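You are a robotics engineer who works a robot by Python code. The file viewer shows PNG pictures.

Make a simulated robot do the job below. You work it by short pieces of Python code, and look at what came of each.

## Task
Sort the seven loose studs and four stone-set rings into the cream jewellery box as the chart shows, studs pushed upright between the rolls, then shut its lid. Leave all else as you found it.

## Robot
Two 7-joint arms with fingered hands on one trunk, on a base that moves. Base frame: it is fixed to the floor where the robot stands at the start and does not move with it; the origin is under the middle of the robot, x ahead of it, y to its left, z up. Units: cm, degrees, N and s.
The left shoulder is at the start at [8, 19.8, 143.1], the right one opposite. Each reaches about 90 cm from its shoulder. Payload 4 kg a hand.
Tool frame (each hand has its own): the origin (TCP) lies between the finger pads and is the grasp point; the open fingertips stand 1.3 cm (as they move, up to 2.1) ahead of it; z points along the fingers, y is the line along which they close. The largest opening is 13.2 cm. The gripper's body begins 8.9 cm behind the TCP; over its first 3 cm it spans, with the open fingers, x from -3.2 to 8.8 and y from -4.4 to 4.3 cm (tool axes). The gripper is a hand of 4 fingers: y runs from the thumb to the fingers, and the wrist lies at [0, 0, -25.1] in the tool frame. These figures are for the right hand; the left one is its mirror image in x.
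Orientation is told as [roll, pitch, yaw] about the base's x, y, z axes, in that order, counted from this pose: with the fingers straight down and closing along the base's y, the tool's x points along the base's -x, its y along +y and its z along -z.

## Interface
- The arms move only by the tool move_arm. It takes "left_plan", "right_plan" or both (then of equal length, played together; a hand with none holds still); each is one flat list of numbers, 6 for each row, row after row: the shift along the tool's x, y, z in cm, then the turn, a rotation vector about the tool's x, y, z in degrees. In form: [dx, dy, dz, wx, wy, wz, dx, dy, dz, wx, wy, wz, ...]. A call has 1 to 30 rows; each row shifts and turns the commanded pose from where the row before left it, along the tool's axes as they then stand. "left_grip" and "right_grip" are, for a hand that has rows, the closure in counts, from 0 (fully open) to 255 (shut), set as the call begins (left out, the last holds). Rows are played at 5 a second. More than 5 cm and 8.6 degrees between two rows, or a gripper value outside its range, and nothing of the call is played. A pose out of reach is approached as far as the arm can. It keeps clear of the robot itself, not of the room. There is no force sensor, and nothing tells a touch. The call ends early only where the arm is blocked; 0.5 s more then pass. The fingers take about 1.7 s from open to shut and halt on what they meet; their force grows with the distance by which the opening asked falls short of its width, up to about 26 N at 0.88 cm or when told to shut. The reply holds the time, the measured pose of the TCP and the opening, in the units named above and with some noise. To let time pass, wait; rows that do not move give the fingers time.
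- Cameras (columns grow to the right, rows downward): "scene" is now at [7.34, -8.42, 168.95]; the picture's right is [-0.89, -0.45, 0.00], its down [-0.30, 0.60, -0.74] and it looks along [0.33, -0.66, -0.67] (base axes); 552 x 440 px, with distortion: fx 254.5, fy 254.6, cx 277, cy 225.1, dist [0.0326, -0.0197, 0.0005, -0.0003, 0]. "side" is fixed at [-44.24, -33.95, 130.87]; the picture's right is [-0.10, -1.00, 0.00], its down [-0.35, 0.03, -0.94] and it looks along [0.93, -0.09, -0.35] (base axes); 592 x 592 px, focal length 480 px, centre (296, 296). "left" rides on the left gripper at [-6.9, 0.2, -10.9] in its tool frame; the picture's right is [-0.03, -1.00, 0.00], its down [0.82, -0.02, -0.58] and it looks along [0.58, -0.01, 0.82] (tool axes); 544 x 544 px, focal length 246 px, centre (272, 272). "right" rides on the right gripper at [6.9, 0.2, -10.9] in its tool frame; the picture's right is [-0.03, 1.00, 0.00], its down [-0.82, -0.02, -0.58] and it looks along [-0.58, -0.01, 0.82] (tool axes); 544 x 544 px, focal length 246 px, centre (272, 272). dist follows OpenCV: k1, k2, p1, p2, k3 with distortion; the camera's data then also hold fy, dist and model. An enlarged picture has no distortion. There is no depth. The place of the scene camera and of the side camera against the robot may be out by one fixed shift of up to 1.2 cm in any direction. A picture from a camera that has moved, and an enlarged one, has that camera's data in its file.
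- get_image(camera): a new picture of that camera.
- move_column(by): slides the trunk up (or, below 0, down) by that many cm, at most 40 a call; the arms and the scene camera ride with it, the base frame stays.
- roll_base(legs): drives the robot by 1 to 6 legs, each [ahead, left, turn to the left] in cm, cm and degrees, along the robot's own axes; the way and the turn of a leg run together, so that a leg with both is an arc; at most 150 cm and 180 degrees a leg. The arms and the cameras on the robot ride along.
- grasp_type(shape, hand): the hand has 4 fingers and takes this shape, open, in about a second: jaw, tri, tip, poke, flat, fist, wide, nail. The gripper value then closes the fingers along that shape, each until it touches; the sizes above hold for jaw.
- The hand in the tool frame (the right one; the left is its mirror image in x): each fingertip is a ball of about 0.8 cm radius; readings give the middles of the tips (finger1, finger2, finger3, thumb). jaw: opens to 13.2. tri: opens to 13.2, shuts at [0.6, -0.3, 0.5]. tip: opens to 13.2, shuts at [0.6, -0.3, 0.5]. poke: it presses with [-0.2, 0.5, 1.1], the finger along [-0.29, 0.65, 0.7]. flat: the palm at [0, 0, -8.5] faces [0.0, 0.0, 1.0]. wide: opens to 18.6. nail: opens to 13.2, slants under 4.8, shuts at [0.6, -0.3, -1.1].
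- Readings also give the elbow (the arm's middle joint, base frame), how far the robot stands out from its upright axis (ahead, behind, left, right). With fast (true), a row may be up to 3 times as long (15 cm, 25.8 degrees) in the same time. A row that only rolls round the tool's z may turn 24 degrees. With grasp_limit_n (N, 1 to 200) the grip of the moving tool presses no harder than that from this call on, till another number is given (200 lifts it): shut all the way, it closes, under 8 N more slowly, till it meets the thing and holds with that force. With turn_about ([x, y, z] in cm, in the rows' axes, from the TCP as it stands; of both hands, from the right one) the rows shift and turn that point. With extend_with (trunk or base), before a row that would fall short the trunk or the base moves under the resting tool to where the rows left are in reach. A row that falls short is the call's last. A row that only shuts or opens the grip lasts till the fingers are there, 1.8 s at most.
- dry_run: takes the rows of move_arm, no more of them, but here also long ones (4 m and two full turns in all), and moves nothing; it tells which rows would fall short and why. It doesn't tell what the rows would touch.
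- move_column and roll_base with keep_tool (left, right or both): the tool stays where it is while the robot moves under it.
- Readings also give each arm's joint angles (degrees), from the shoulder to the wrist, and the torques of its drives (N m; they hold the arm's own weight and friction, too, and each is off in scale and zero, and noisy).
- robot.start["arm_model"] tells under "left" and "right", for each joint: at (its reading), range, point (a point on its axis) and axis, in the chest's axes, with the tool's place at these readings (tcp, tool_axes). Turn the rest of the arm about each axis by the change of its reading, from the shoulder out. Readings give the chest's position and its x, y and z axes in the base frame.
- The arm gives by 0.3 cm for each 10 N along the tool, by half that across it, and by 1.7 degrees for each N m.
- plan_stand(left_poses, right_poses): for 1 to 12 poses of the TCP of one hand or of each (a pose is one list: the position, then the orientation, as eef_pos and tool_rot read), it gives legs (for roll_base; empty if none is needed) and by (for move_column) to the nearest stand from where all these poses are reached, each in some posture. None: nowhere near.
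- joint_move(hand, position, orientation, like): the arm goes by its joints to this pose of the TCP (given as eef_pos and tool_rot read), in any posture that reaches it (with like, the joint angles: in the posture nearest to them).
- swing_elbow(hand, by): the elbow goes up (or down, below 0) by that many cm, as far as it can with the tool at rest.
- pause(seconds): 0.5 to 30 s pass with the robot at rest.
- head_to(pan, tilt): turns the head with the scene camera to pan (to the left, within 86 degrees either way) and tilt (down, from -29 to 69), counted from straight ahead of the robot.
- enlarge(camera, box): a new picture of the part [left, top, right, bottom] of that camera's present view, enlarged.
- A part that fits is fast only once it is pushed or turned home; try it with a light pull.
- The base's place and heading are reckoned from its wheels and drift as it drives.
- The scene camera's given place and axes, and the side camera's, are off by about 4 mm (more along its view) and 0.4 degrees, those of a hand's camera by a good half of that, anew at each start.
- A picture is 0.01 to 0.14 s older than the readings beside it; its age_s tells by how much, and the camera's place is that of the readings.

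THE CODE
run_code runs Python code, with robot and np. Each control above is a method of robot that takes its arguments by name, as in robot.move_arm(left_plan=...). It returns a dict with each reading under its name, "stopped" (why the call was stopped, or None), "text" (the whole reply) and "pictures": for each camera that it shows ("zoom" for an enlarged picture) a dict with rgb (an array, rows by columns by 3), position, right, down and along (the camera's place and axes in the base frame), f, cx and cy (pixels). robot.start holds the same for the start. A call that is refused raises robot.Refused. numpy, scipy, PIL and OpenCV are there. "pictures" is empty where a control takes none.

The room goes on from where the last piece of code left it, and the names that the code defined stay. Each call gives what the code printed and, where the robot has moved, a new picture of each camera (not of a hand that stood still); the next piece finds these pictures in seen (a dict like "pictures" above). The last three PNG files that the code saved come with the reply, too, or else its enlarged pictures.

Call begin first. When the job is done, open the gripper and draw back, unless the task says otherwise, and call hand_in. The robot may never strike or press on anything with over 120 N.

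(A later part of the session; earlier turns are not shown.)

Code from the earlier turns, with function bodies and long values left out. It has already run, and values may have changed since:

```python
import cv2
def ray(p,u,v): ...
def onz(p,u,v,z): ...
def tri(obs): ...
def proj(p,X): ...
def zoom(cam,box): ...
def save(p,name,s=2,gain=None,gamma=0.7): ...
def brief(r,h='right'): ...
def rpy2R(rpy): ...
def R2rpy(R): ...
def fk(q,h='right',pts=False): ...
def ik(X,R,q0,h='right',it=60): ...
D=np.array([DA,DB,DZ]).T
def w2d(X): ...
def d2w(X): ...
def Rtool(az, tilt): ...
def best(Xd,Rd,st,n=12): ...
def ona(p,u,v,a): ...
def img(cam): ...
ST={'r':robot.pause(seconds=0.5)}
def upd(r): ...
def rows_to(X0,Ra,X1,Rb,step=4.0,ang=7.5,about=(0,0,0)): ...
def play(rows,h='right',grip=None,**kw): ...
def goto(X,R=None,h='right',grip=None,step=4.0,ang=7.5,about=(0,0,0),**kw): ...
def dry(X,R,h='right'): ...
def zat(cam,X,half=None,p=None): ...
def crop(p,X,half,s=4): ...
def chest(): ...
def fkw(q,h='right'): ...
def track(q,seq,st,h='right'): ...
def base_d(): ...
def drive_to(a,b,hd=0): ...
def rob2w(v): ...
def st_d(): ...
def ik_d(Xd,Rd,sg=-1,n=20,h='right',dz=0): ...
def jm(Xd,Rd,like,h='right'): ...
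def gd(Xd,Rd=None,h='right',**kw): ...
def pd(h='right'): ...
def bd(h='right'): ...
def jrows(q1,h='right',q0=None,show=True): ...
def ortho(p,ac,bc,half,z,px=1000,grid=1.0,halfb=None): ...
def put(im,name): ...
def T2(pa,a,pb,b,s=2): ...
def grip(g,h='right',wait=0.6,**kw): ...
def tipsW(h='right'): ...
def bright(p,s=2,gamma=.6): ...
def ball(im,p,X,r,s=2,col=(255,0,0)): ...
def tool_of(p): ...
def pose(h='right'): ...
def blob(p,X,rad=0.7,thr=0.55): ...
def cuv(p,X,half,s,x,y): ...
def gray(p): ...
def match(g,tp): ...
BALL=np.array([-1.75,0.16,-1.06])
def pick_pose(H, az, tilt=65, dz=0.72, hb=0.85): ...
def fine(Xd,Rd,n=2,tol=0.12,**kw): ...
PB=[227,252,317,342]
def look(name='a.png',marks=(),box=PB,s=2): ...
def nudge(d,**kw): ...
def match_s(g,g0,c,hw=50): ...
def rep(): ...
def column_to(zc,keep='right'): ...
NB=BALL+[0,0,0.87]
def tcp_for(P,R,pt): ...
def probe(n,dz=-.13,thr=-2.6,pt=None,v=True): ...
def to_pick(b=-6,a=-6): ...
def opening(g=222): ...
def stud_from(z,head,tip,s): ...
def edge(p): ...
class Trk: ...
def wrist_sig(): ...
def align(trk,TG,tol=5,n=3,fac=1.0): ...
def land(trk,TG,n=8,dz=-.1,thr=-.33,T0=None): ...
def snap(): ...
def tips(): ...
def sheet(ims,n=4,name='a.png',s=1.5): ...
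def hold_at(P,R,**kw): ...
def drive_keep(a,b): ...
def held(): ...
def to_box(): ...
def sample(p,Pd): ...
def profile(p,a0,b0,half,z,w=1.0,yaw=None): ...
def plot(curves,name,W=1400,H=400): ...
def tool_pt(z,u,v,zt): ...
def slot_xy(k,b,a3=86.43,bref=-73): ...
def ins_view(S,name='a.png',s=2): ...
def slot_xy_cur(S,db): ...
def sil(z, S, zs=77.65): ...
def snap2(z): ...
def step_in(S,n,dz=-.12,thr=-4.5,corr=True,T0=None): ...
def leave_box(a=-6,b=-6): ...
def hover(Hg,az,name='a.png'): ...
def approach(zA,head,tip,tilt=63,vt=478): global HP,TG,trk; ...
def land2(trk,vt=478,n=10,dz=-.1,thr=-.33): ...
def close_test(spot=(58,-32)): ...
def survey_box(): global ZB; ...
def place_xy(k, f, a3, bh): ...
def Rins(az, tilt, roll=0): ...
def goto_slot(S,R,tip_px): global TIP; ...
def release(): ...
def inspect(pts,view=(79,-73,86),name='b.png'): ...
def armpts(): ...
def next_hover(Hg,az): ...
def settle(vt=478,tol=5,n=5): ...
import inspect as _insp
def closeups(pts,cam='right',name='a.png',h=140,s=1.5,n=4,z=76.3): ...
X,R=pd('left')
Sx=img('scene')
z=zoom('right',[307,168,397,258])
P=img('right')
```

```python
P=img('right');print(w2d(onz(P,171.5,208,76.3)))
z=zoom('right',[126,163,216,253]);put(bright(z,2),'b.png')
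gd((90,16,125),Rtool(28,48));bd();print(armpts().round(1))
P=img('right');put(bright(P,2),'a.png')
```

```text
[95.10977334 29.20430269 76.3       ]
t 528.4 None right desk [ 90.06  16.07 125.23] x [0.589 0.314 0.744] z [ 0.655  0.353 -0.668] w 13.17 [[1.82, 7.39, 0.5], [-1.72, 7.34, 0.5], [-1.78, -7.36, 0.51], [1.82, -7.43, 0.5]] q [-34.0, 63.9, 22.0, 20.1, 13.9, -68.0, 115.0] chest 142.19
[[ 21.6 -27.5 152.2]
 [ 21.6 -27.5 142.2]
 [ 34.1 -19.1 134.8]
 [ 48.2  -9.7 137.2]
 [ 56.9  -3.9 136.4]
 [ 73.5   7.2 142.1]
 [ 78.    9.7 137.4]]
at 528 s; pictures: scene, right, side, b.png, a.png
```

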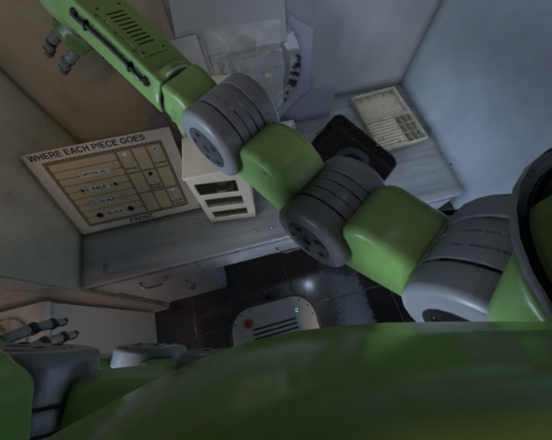

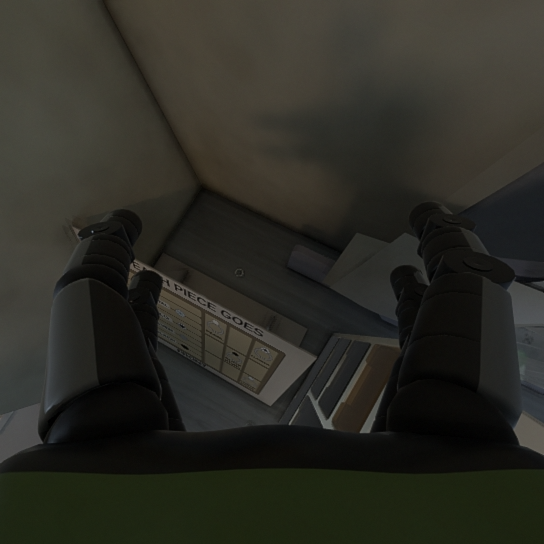

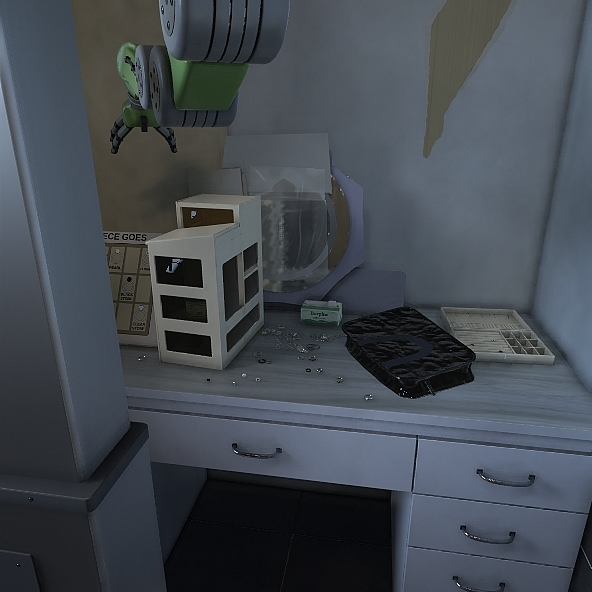

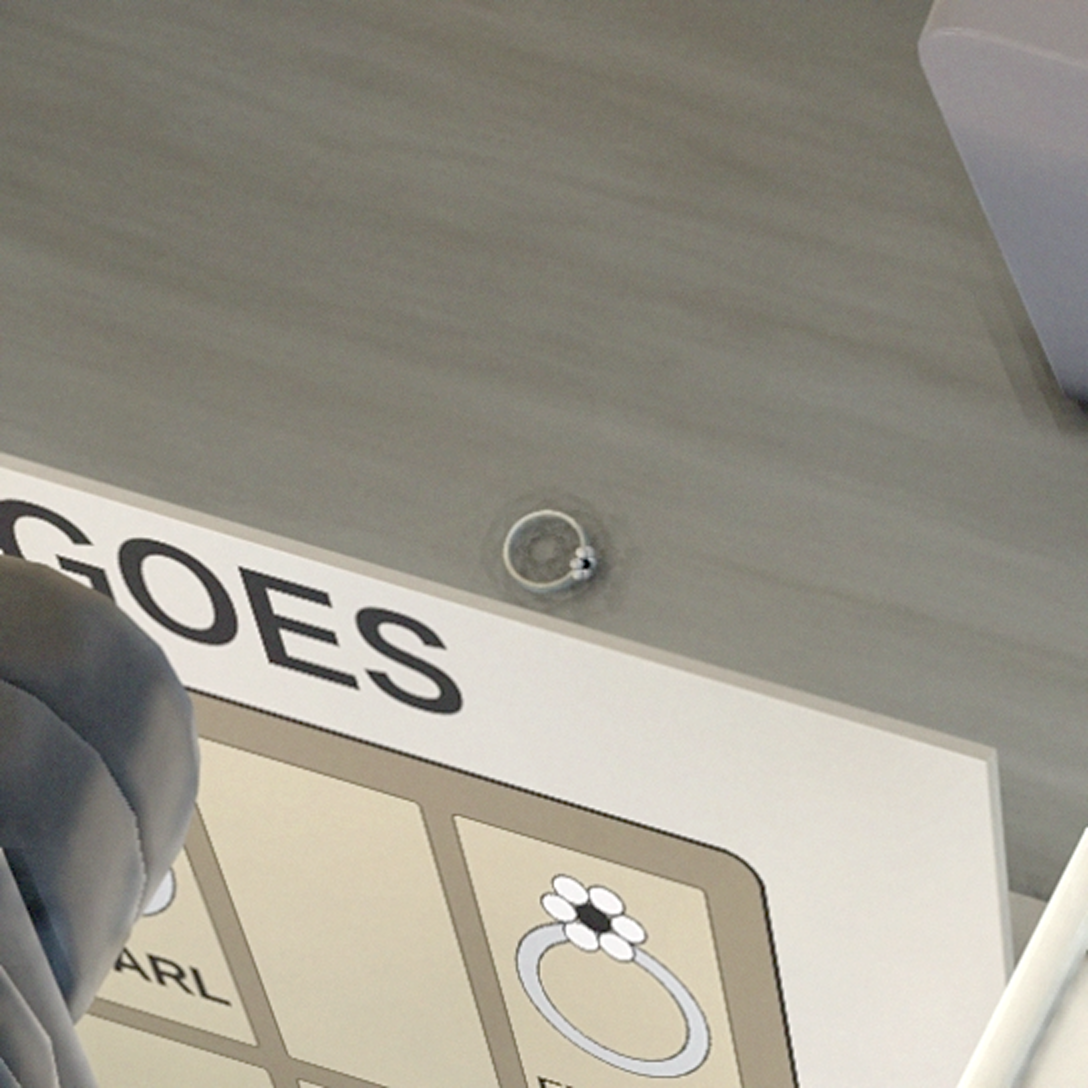

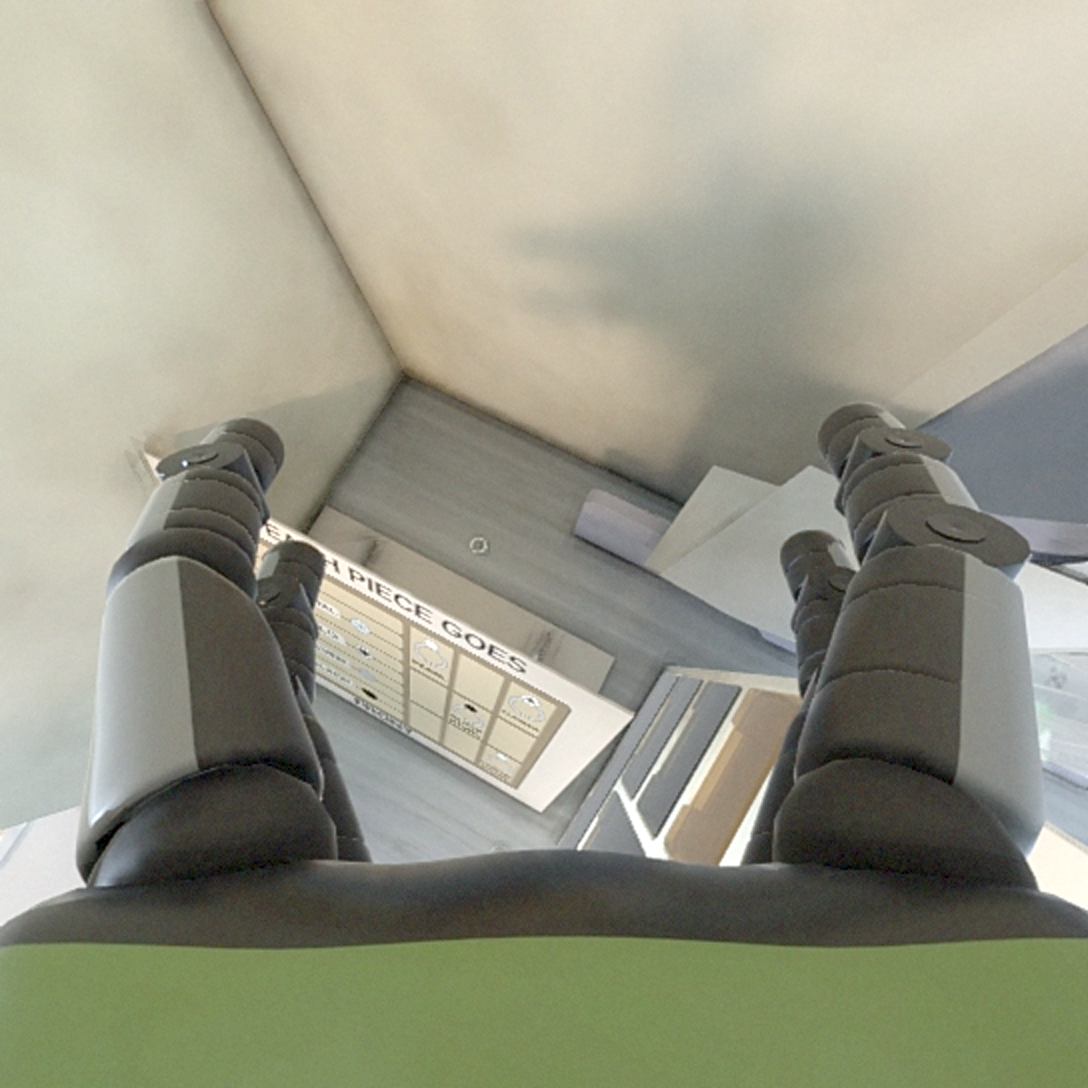

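```python
PR=img('right');C=img('side');Sx=img('scene')
print('ring',w2d(onz(PR,239,272.5,76.2)))
for h in ('left','right'):
    print(h);
    for j in robot.start['arm_model'][h]['joints'] if 'joints' in robot.start['arm_model'][h] else robot.start['arm_model'][h].items(): print('  ',j)
print(ST['r']['stands out'],ST['r']['trunk travel left (down, up)'],base_d())
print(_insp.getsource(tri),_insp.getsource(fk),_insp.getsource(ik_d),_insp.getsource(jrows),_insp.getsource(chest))
for nm,(u,v) in dict(plateBL=(163,253),plateBR=(307,330),cornerBack=(202,187),chartBR=(271,406),board=(287,266)).items(): print(nm,w2d(onz(PR,u,v,76.1)).round(1))
```

```text
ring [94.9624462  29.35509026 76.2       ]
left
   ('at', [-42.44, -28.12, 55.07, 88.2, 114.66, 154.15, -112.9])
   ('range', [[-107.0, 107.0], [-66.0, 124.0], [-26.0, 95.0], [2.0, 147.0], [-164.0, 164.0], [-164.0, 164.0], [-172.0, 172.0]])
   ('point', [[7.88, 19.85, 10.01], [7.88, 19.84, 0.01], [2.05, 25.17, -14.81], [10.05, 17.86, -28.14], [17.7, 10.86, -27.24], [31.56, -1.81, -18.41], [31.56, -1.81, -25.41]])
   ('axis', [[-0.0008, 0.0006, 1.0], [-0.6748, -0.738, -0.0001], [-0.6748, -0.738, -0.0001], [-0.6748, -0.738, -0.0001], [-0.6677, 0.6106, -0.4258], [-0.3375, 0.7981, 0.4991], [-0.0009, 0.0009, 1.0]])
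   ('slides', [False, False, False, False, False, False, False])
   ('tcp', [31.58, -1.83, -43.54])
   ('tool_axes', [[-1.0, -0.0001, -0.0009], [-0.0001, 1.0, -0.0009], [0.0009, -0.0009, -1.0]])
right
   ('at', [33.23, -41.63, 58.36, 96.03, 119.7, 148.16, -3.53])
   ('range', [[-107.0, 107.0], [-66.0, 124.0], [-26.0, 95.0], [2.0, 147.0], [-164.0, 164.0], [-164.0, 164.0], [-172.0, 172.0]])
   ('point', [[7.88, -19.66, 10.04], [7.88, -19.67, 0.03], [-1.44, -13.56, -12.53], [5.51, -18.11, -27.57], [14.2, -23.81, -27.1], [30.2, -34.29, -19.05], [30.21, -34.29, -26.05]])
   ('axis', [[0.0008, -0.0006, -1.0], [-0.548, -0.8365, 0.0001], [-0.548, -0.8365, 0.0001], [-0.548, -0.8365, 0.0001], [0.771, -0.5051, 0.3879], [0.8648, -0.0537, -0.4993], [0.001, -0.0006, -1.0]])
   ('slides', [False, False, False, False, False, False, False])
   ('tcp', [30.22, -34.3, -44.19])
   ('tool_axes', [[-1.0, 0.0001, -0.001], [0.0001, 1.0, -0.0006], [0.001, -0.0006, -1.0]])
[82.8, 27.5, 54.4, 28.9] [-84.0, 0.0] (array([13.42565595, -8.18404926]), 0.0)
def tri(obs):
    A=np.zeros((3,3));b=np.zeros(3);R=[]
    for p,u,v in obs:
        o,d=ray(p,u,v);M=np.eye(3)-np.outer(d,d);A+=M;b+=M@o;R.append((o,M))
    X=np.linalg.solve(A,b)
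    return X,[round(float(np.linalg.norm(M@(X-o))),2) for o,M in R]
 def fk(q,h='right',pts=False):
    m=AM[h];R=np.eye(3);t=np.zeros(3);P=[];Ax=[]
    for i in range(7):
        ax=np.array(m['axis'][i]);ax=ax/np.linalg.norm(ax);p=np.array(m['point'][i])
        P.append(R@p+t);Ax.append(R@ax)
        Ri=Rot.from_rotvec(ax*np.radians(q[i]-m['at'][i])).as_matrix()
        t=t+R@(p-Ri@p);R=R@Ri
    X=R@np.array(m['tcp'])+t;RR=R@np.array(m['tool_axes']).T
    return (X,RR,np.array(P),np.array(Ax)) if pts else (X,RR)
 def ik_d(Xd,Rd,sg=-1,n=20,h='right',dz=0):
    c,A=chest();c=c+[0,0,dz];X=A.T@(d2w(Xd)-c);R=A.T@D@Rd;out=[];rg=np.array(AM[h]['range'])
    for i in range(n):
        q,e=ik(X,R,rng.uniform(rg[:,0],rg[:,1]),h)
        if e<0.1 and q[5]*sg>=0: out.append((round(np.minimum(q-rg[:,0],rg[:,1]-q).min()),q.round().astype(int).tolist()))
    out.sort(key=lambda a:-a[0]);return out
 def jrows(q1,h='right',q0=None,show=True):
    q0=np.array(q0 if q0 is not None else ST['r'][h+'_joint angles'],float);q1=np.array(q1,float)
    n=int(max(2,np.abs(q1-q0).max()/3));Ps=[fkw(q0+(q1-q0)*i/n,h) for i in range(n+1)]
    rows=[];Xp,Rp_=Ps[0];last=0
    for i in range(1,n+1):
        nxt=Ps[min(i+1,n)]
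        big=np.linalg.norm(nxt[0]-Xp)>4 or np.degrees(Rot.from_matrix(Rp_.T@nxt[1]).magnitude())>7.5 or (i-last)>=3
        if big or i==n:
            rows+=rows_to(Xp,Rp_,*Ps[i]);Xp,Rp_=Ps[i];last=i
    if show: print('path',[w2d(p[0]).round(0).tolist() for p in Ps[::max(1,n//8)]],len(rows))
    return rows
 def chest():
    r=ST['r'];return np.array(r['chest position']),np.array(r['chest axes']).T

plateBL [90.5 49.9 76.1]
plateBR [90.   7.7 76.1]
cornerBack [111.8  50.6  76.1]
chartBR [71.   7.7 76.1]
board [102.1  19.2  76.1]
at 528 s; pictures: none, as the robot has not moved
```

```python
z1=zat('right',d2w((82,8,102)),p=PR);put(bright(z1,1.5),'a.png')
z2=zoom('side',[95,205,195,305]);
z3=zoom('scene',[125,90,217,163]);
put(np.hstack([cv2.resize(bright(z2,1),(800,800)),cv2.resize(bright(z3,1),(1000,800))]),'b.png');print(z3['rgb'].shape)
Xc,e=tri([(PR,316,356),(Sx,170,127.5)]);print(w2d(Xc),e)
for u in (110,145):
    o,d=ray(C,u,232.5);o=w2d(o);d=w2d(d);print(o+d*(w2d(Xc)[0]-o[0])/d[0])
```

```text
(443, 552, 3)
[ 86.20004865   7.6619178  101.46506936] [0.09, 0.09]
[ 86.20004865  27.5099335  101.29176804]
[ 86.20004865  17.18494724 101.67270919]
at 528 s; pictures: a.png, b.png
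```

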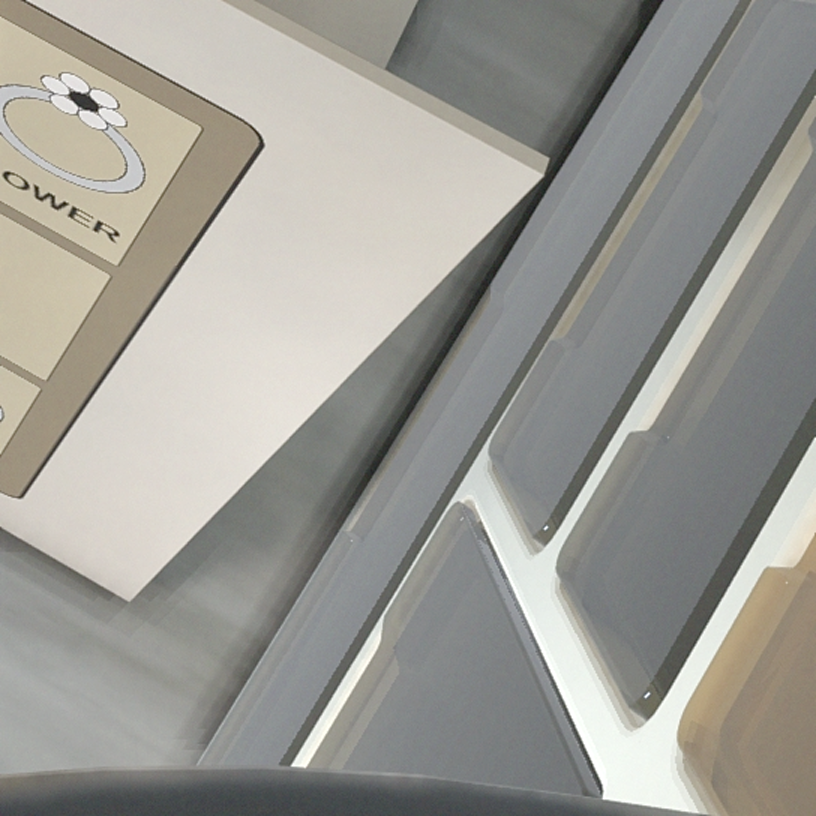

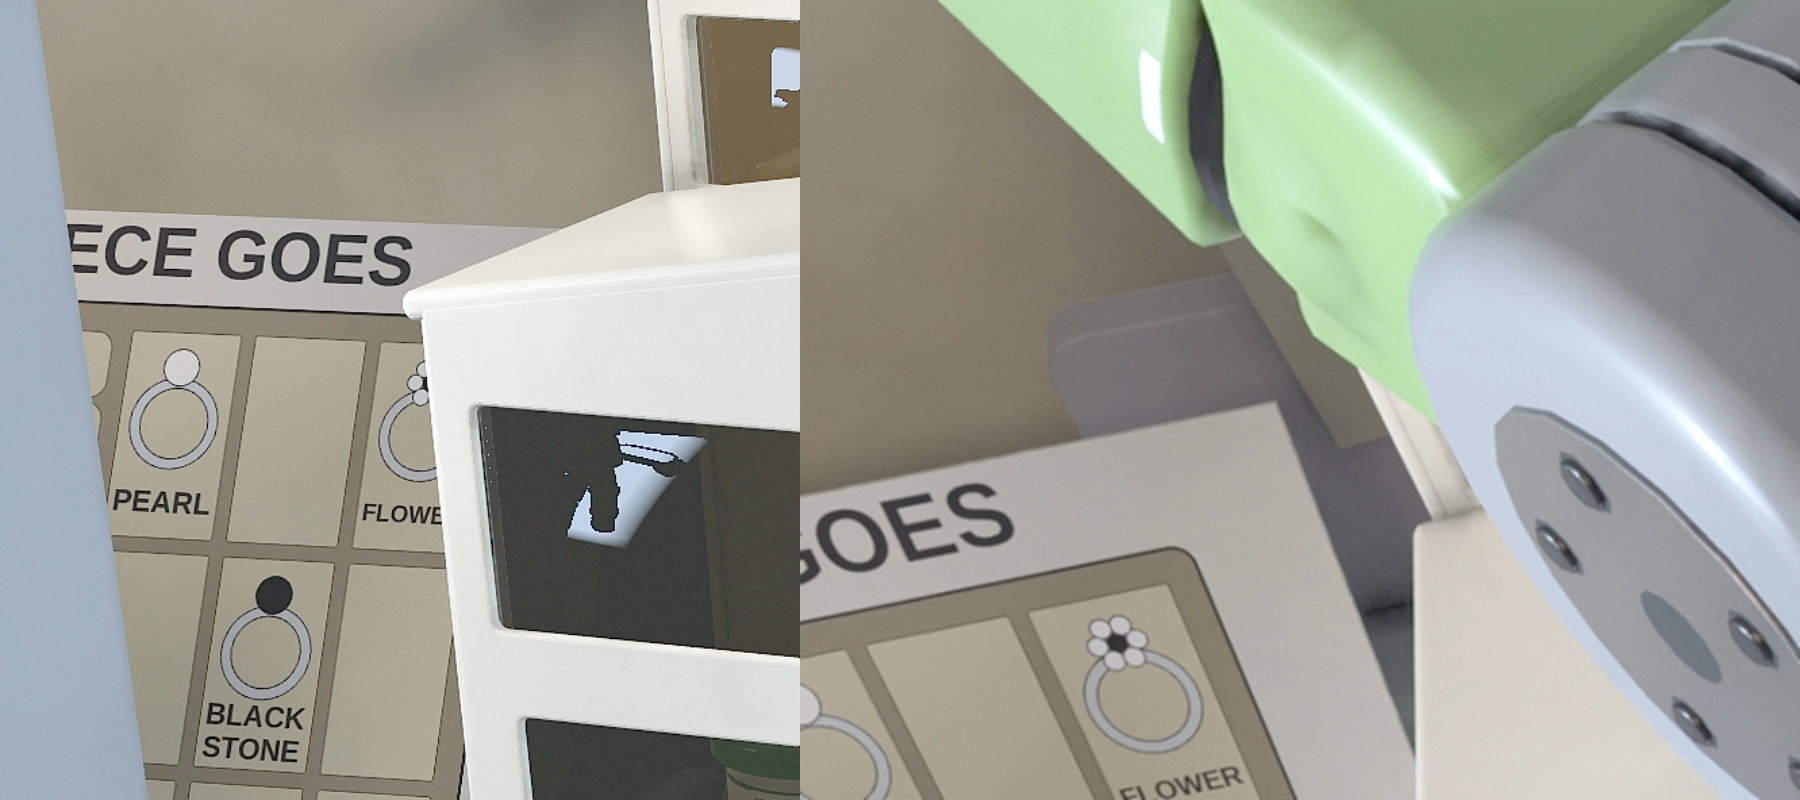

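```python
PR_behind=PR
zr=zat('right',d2w((95,29.3,76.2)),p=PR);print('ring',w2d(onz(zr,272,272,76.2)));put(ortho(zr,95,29.3,3,76.2,800),'b.png')
gd((78,-6,128),Rtool(18,45));gd((72,-28,126),Rtool(5,42));bd()
P=img('right');put(ortho(P,62,-22,14,76.3,1100,grid=2,halfb=28),'a.png')
gd((70,-32,104),Rtool(0,30));bd()
```

```text
ring [95.01967787 29.24158719 76.2       ]
t 533.3 None right desk [ 72.12 -27.75 125.47] x [0.739 0.069 0.67 ] z [ 0.667  0.061 -0.743] w 13.17 [[1.82, 7.39, 0.5], [-1.72, 7.34, 0.5], [-1.78, -7.36, 0.51], [1.82, -7.43, 0.5]] q [2.5, -19.8, 87.1, 72.2, 46.6, -120.5, 125.9] chest 142.37
t 535.0 None right desk [ 70.15 -32.16 104.08] x [ 0.867 -0.002  0.498] z [ 0.498  0.004 -0.867] w 13.17 [[1.82, 7.39, 0.5], [-1.72, 7.34, 0.5], [-1.78, -7.36, 0.51], [1.82, -7.43, 0.5]] q [6.9, -25.5, 68.4, 70.1, 34.7, -100.1, 114.3] chest 142.37
at 535 s; pictures: scene, right, side, b.png, a.png
```

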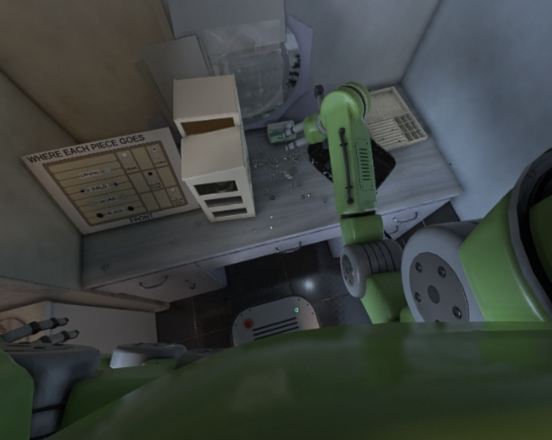

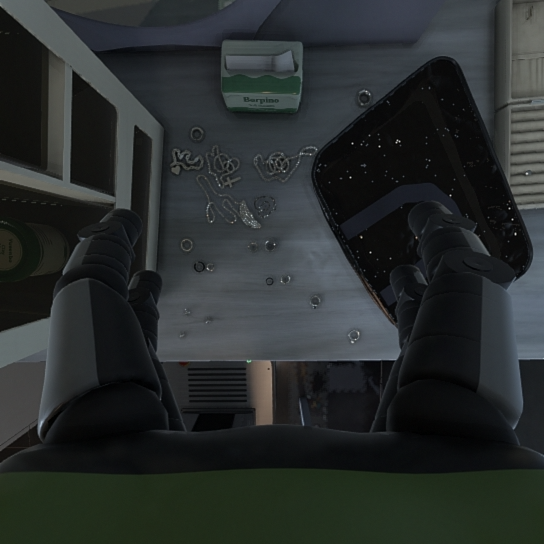

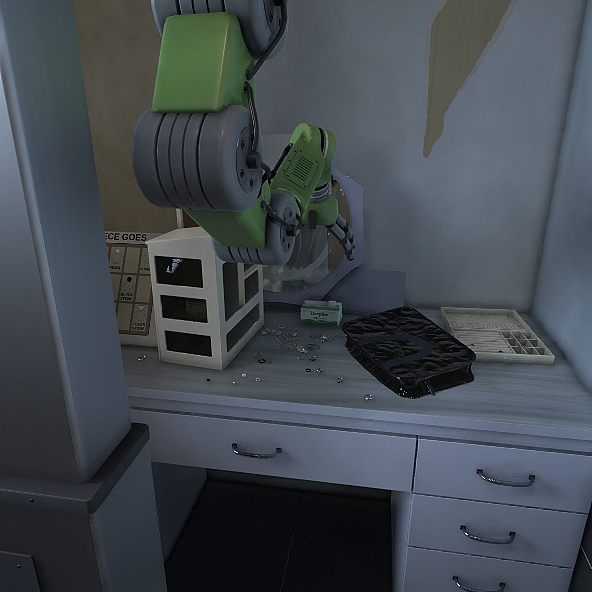

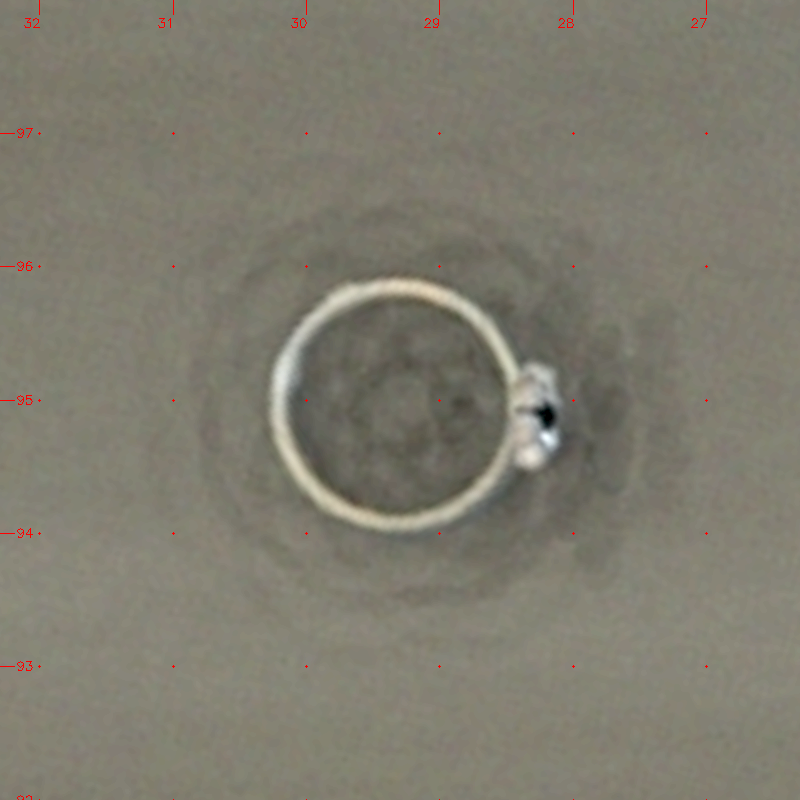

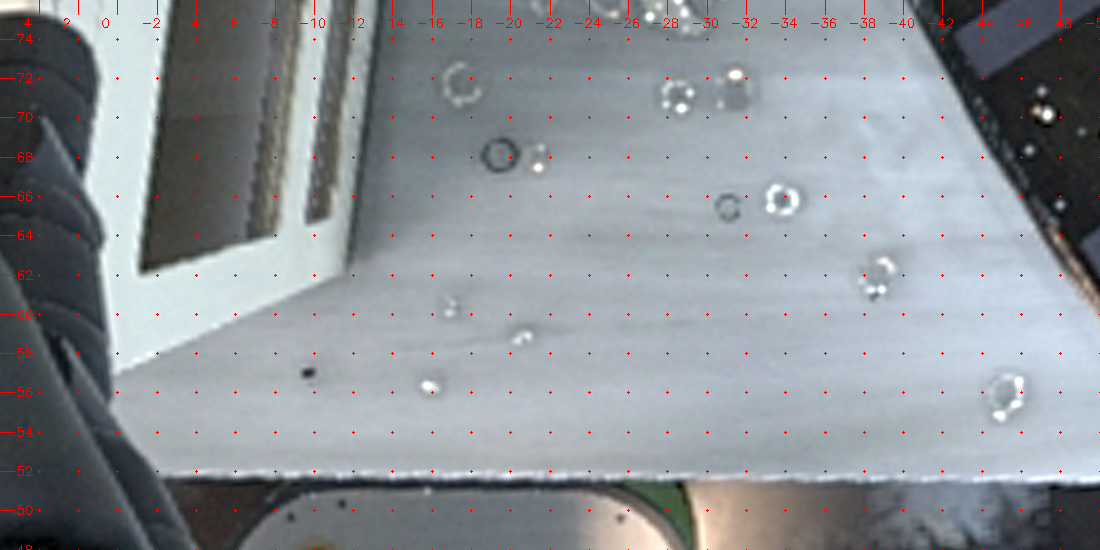

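```python
drive_to(4,-6);column_to(132);opening(222)
gd((56,-28,92),Rtool(0,3));bd()
gd((56,-28,88),Rtool(90,3));gd((55,-26,85),Rtool(180,2));bd();print(armpts().round(1))
gd((54.5,-17,81),Rtool(180,2));bd()
P=img('right');z=zoom('right',[202,190,342,330]);put(bright(z,2),'a.png')
```

```text
base [ 3.62 -5.97] 0.0 None
t 546.6 None right desk [ 55.98 -27.98  92.11] x [0.999 0.001 0.047] z [ 0.047 -0.002 -0.999] w 1.66 [[1.85, 1.65, -1.13], [-1.77, 1.69, -1.11], [-1.76, -1.6, -1.12], [1.8, -1.71, -1.11]] q [3.2, -14.3, 76.6, 45.4, 48.7, -132.4, 135.3] chest 132.32
t 552.1 None right desk [ 55.28 -25.86  85.11] x [-1.     0.001  0.03 ] z [-0.03   0.003 -1.   ] w 1.66 [[1.85, 1.65, -1.13], [-1.77, 1.69, -1.11], [-1.76, -1.6, -1.12], [1.8, -1.71, -1.11]] q [0.4, -0.5, 42.3, 66.4, 55.5, -141.9, -35.0] chest 131.1
[[ 12.1 -25.4 141.1]
 [ 12.  -25.4 131.1]
 [ 11.9 -25.4 114.3]
 [ 25.8 -25.6 104.2]
 [ 36.2 -25.7 103.8]
 [ 55.9 -25.8 110.3]
 [ 55.7 -25.8 103.3]]
t 553.1 None right desk [ 54.64 -17.17  80.91] x [-0.999  0.005  0.035] z [-0.035 -0.008 -0.999] w 1.66 [[1.85, 1.65, -1.13], [-1.77, 1.69, -1.11], [-1.76, -1.6, -1.12], [1.8, -1.71, -1.11]] q [-11.3, 0.5, 37.9, 62.5, 46.5, -129.2, -32.1] chest 131.55
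at 553 s; pictures: scene, right, left, side, a.png
```

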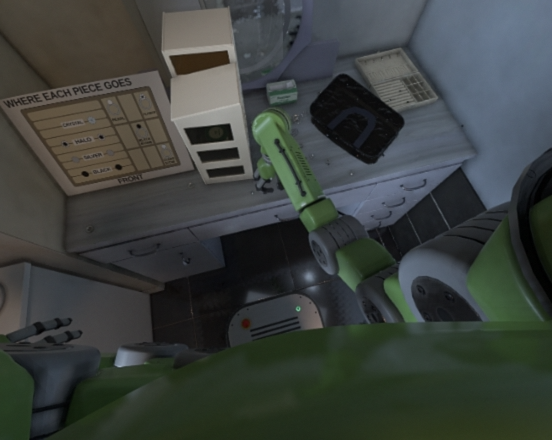

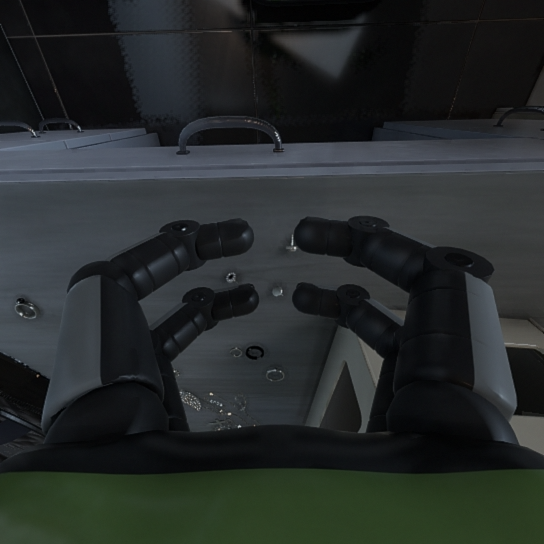

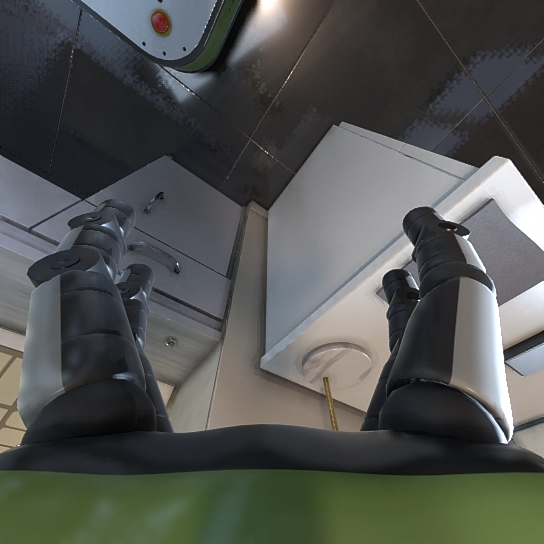

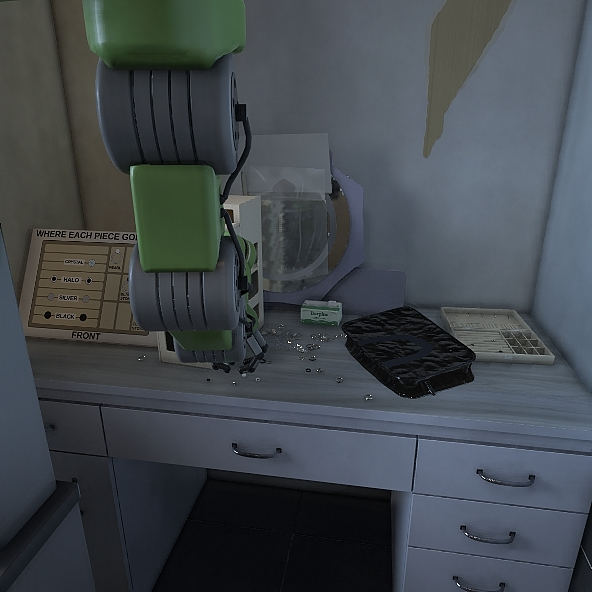

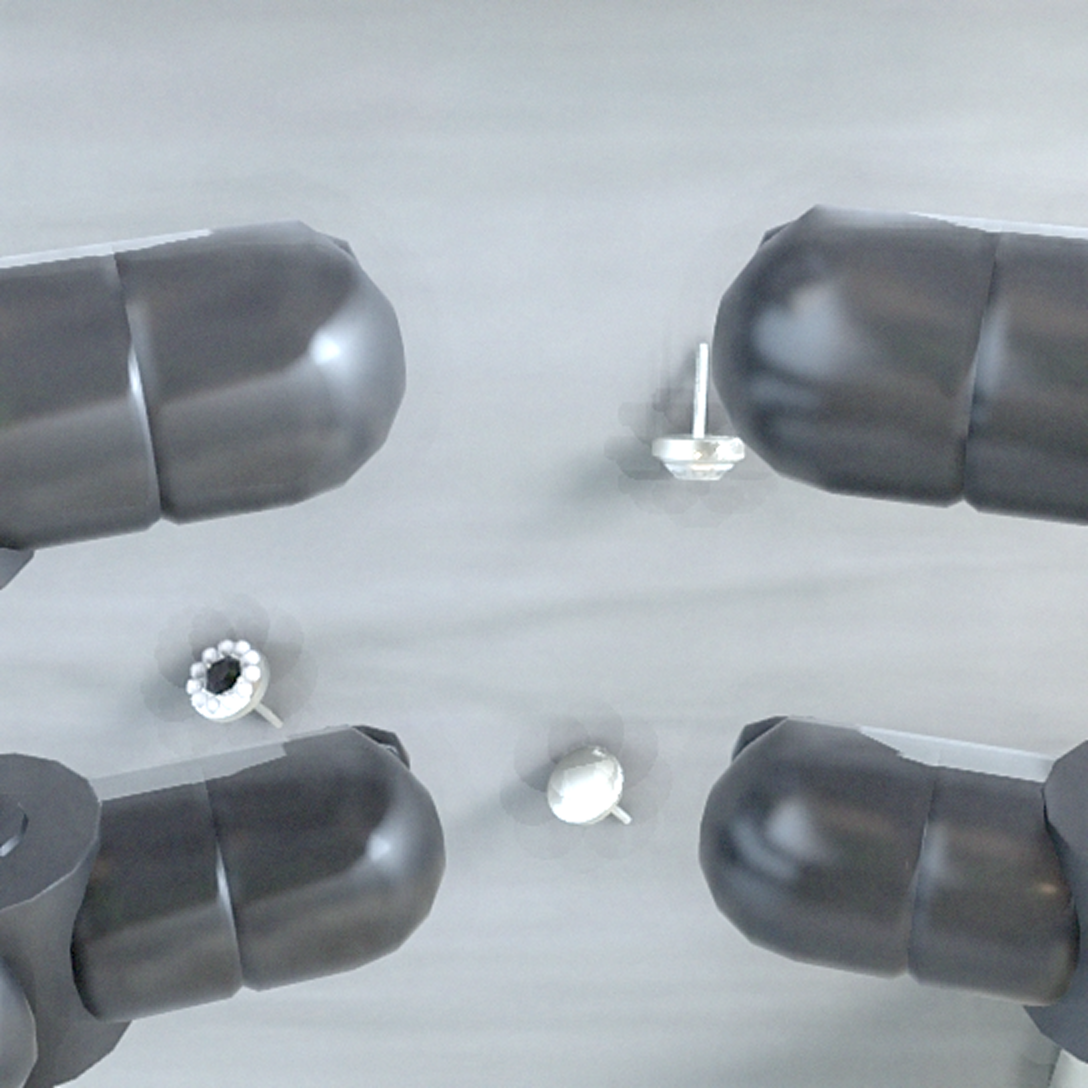

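```python
H,az=stud_from(z,(699,448),(704,344),2)
Rv=Rtool(az,2)
fine(tcp_for((H[0],H[1],77.3),Rv,NB),Rv,step=1.5)
fine(tcp_for((H[0],H[1],76.55),Rv,NB),Rv,step=.5);bd()
def vlook(H,name='a.png',s=2):
    z=zoom('right',PB);X,R=tool_of(z);im=bright(z,s);B=w2d(X+R@BALL)
    for P,c in ((d2w((B[0],B[1],H[2])),(255,0,0)),(d2w(H),(0,255,0))):
        u,v=proj(z,P)*s;cv2.drawMarker(im,(int(u),int(v)),c,cv2.MARKER_CROSS,24,1)
    put(im,name);print('ball',B.round(2));return z
z=vlook(H)
```

```text
head [ 56.32 -15.84  76.4 ] az 176.5 len 0.94
t 556.1 None right desk [ 54.5  -15.99  76.41] x [-0.997  0.066  0.035] z [-0.035  0.001 -0.999] w 1.66 [[1.85, 1.65, -1.13], [-1.77, 1.69, -1.11], [-1.76, -1.6, -1.12], [1.8, -1.71, -1.11]] q [-12.6, 3.5, 31.4, 59.2, 40.4, -118.4, -33.7] chest 131.55
ball [ 56.3  -15.95  77.4 ]
at 556 s; pictures: scene, right, side, a.png
```

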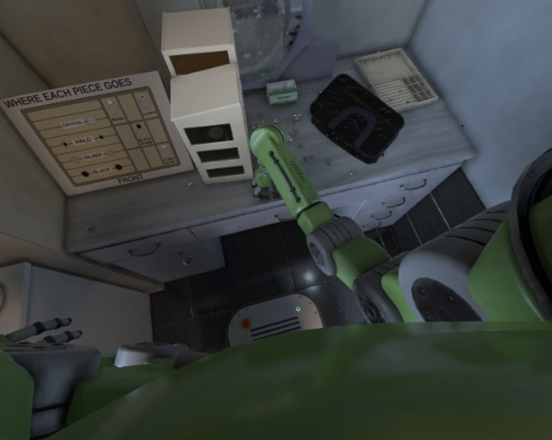

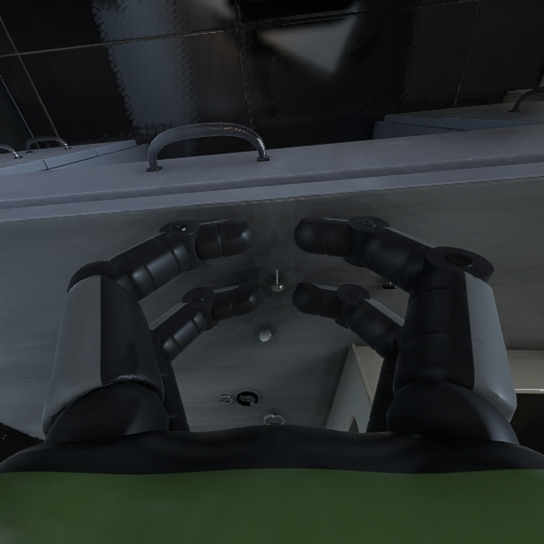

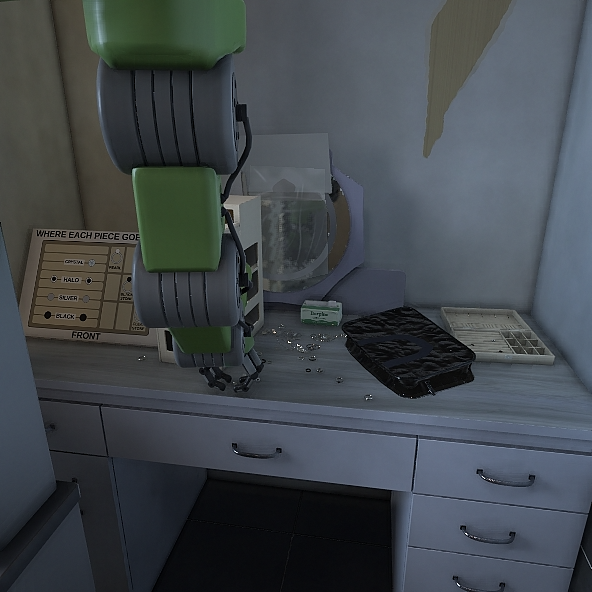

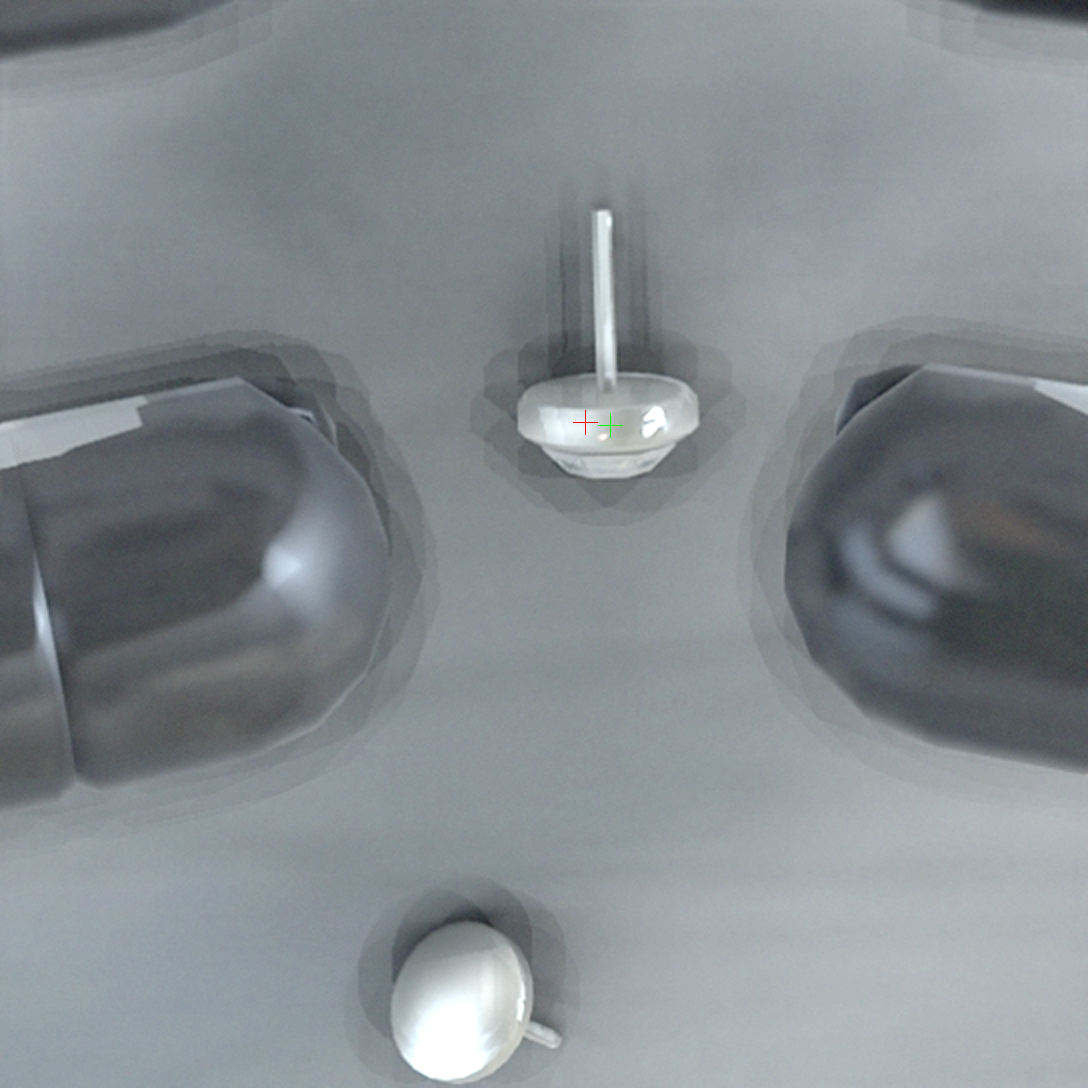

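```python
def vland(trk,zobj=76.4,n=9,dz=-.11,thr=-1.6,pt=None,zstop=None):
    pt=BALL if pt is None else pt
    Ts=[wrist_sig()]
    for i in range(n):
        z=zoom('right',PB);uv,s,sc=trk(z);X,R=tool_of(z);Hh=w2d(onz(z,uv[0]/2,uv[1]/2,zobj));B=w2d(X+R@pt);e=Hh[:2]-B[:2]
        nudge((*np.clip(e*.7,-.12,.12),dz))
        z=zoom('right',PB);uv,s,sc=trk(z);X,R=tool_of(z);Hh=w2d(onz(z,uv[0]/2,uv[1]/2,zobj));B=w2d(X+R@pt);N=w2d(X+R@NB)
        d=wrist_sig()-np.median(Ts,axis=0);Ts.append(wrist_sig())
        print('nail z',N[2].round(2),'e',(Hh[:2]-B[:2]).round(2),uv.round(0),round(sc,2),d.round(2),round(d[:3].sum(),1))
        if d[:3].sum()<thr or (zstop and N[2]<zstop): return True
    return False
trk=Trk(z,(608,414),52)
vland(trk,zstop=75.98);z=vlook(H)
```

```text
nail z 76.41 e [0.03 0.02] [591. 442.] 0.99 [ 1.21 -0.04  0.21 -0.13  0.2 ] 1.4
nail z 76.42 e [0.02 0.02] [591. 439.] 0.99 [-0.25  0.14 -0.17  0.03  0.02] -0.3
nail z 76.2 e [0.1  0.02] [593. 484.] 0.98 [-0.16 -0.22  0.01 -0.05  0.07] -0.4
nail z 76.1 e [-0.01  0.  ] [587. 477.] 0.98 [ 0.95 -0.13 -0.11  0.01 -0.02] 0.7
nail z 76.06 e [ 0.03 -0.07] [571. 491.] 0.97 [ 0.84 -0.1  -0.11 -0.02  0.03] 0.6
nail z 75.97 e [-0.06 -0.01] [583. 487.] 0.97 [ 0.17 -0.64  0.06 -0.06  0.06] -0.4
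ball [ 56.33 -15.89  76.84]
at 559 s; pictures: scene, right, side, a.png
```

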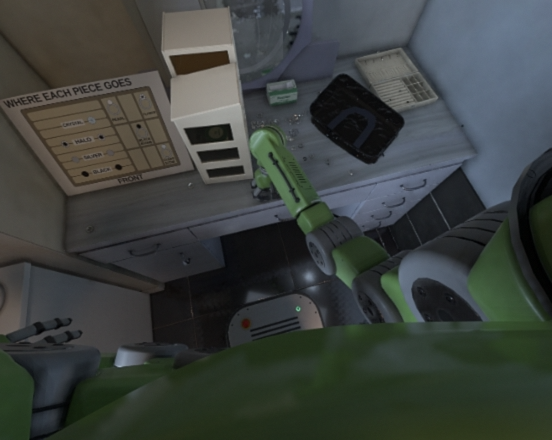

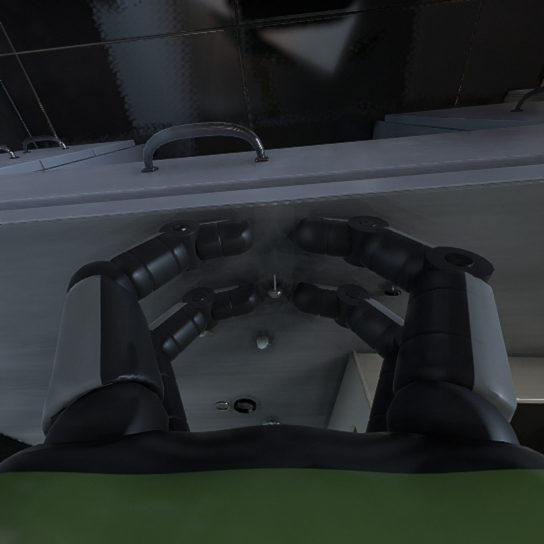

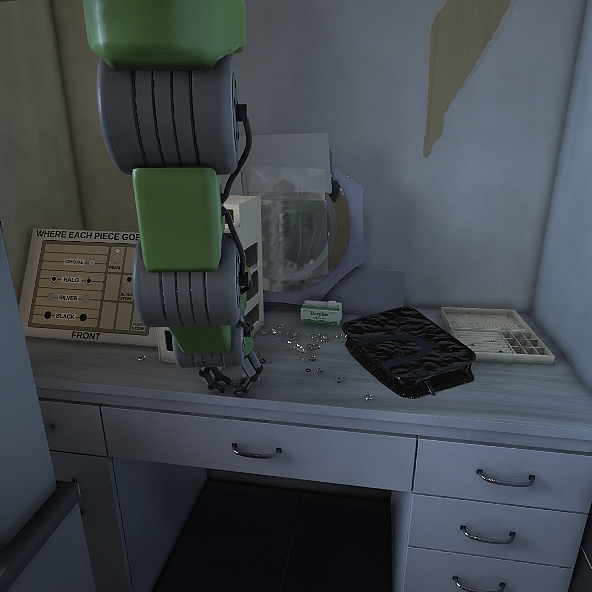

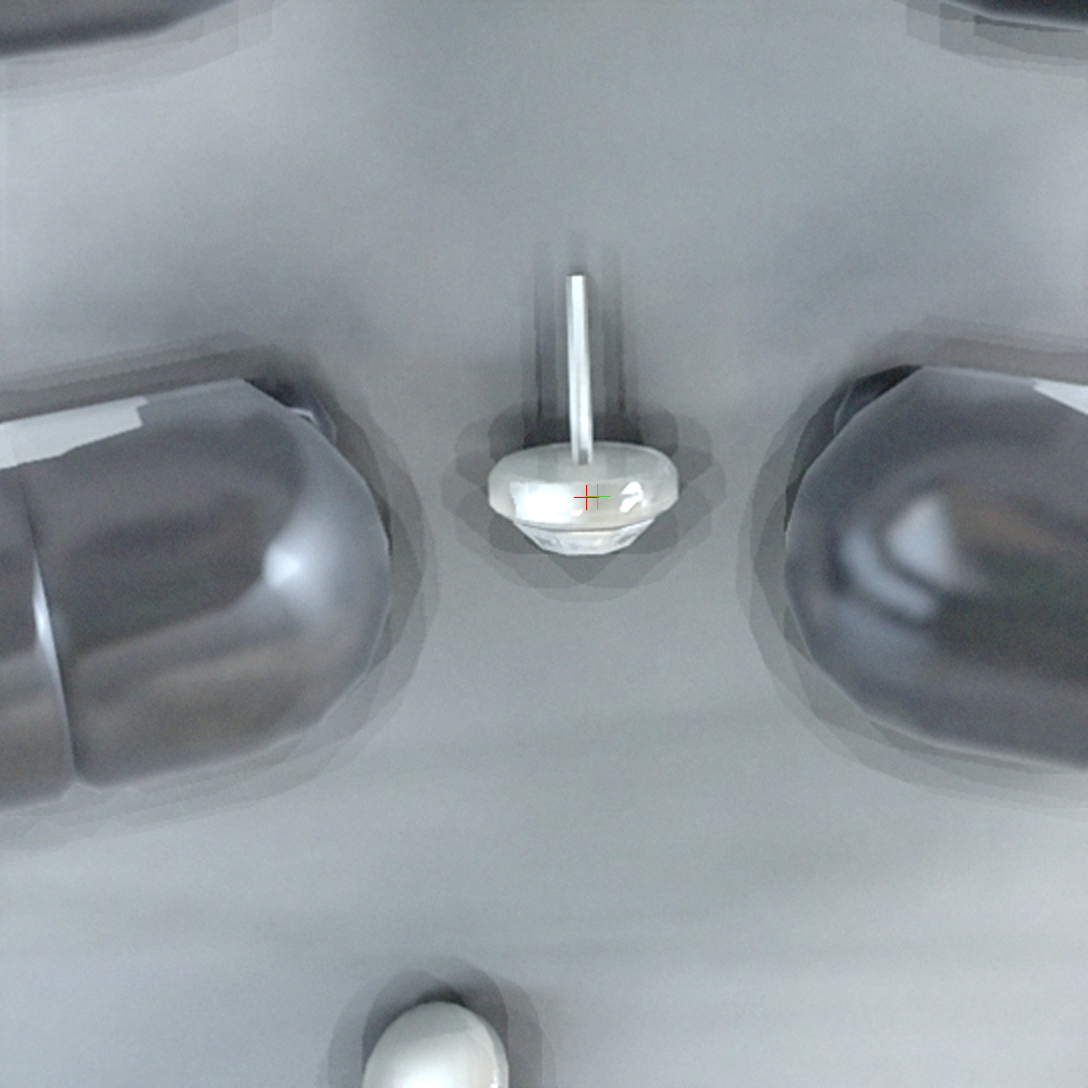

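```python
ims=[snap2(zoom('right',PB))]
grip(255,grasp_limit_n=3,wait=1.0);ims.append(snap2(zoom('right',PB)));print(tips())
nudge((0,0,.3));ims.append(snap2(zoom('right',PB)))
nudge((0,0,.4));ims.append(snap2(zoom('right',PB)));print(tips());bd();sheet(ims,4,s=1.4)
```

```text
[[1.79, 0.5, -1.03], [-1.79, 0.65, -1.22], [-1.78, -0.68, -1.14], [1.85, -0.76, -1.08]]
[[1.79, 0.5, -1.03], [-1.79, 0.65, -1.22], [-1.78, -0.68, -1.14], [1.85, -0.76, -1.08]]
t 562.5 None right desk [ 54.77 -15.91  76.56] x [-0.998  0.058  0.035] z [-0.035  0.    -0.999] w 0.03 [[1.79, 0.5, -1.03], [-1.79, 0.65, -1.22], [-1.78, -0.68, -1.14], [1.85, -0.76, -1.08]] q [-12.7, 3.8, 31.4, 58.9, 40.4, -118.3, -34.1] chest 131.55
at 562 s; pictures: scene, right, side, a.png
```

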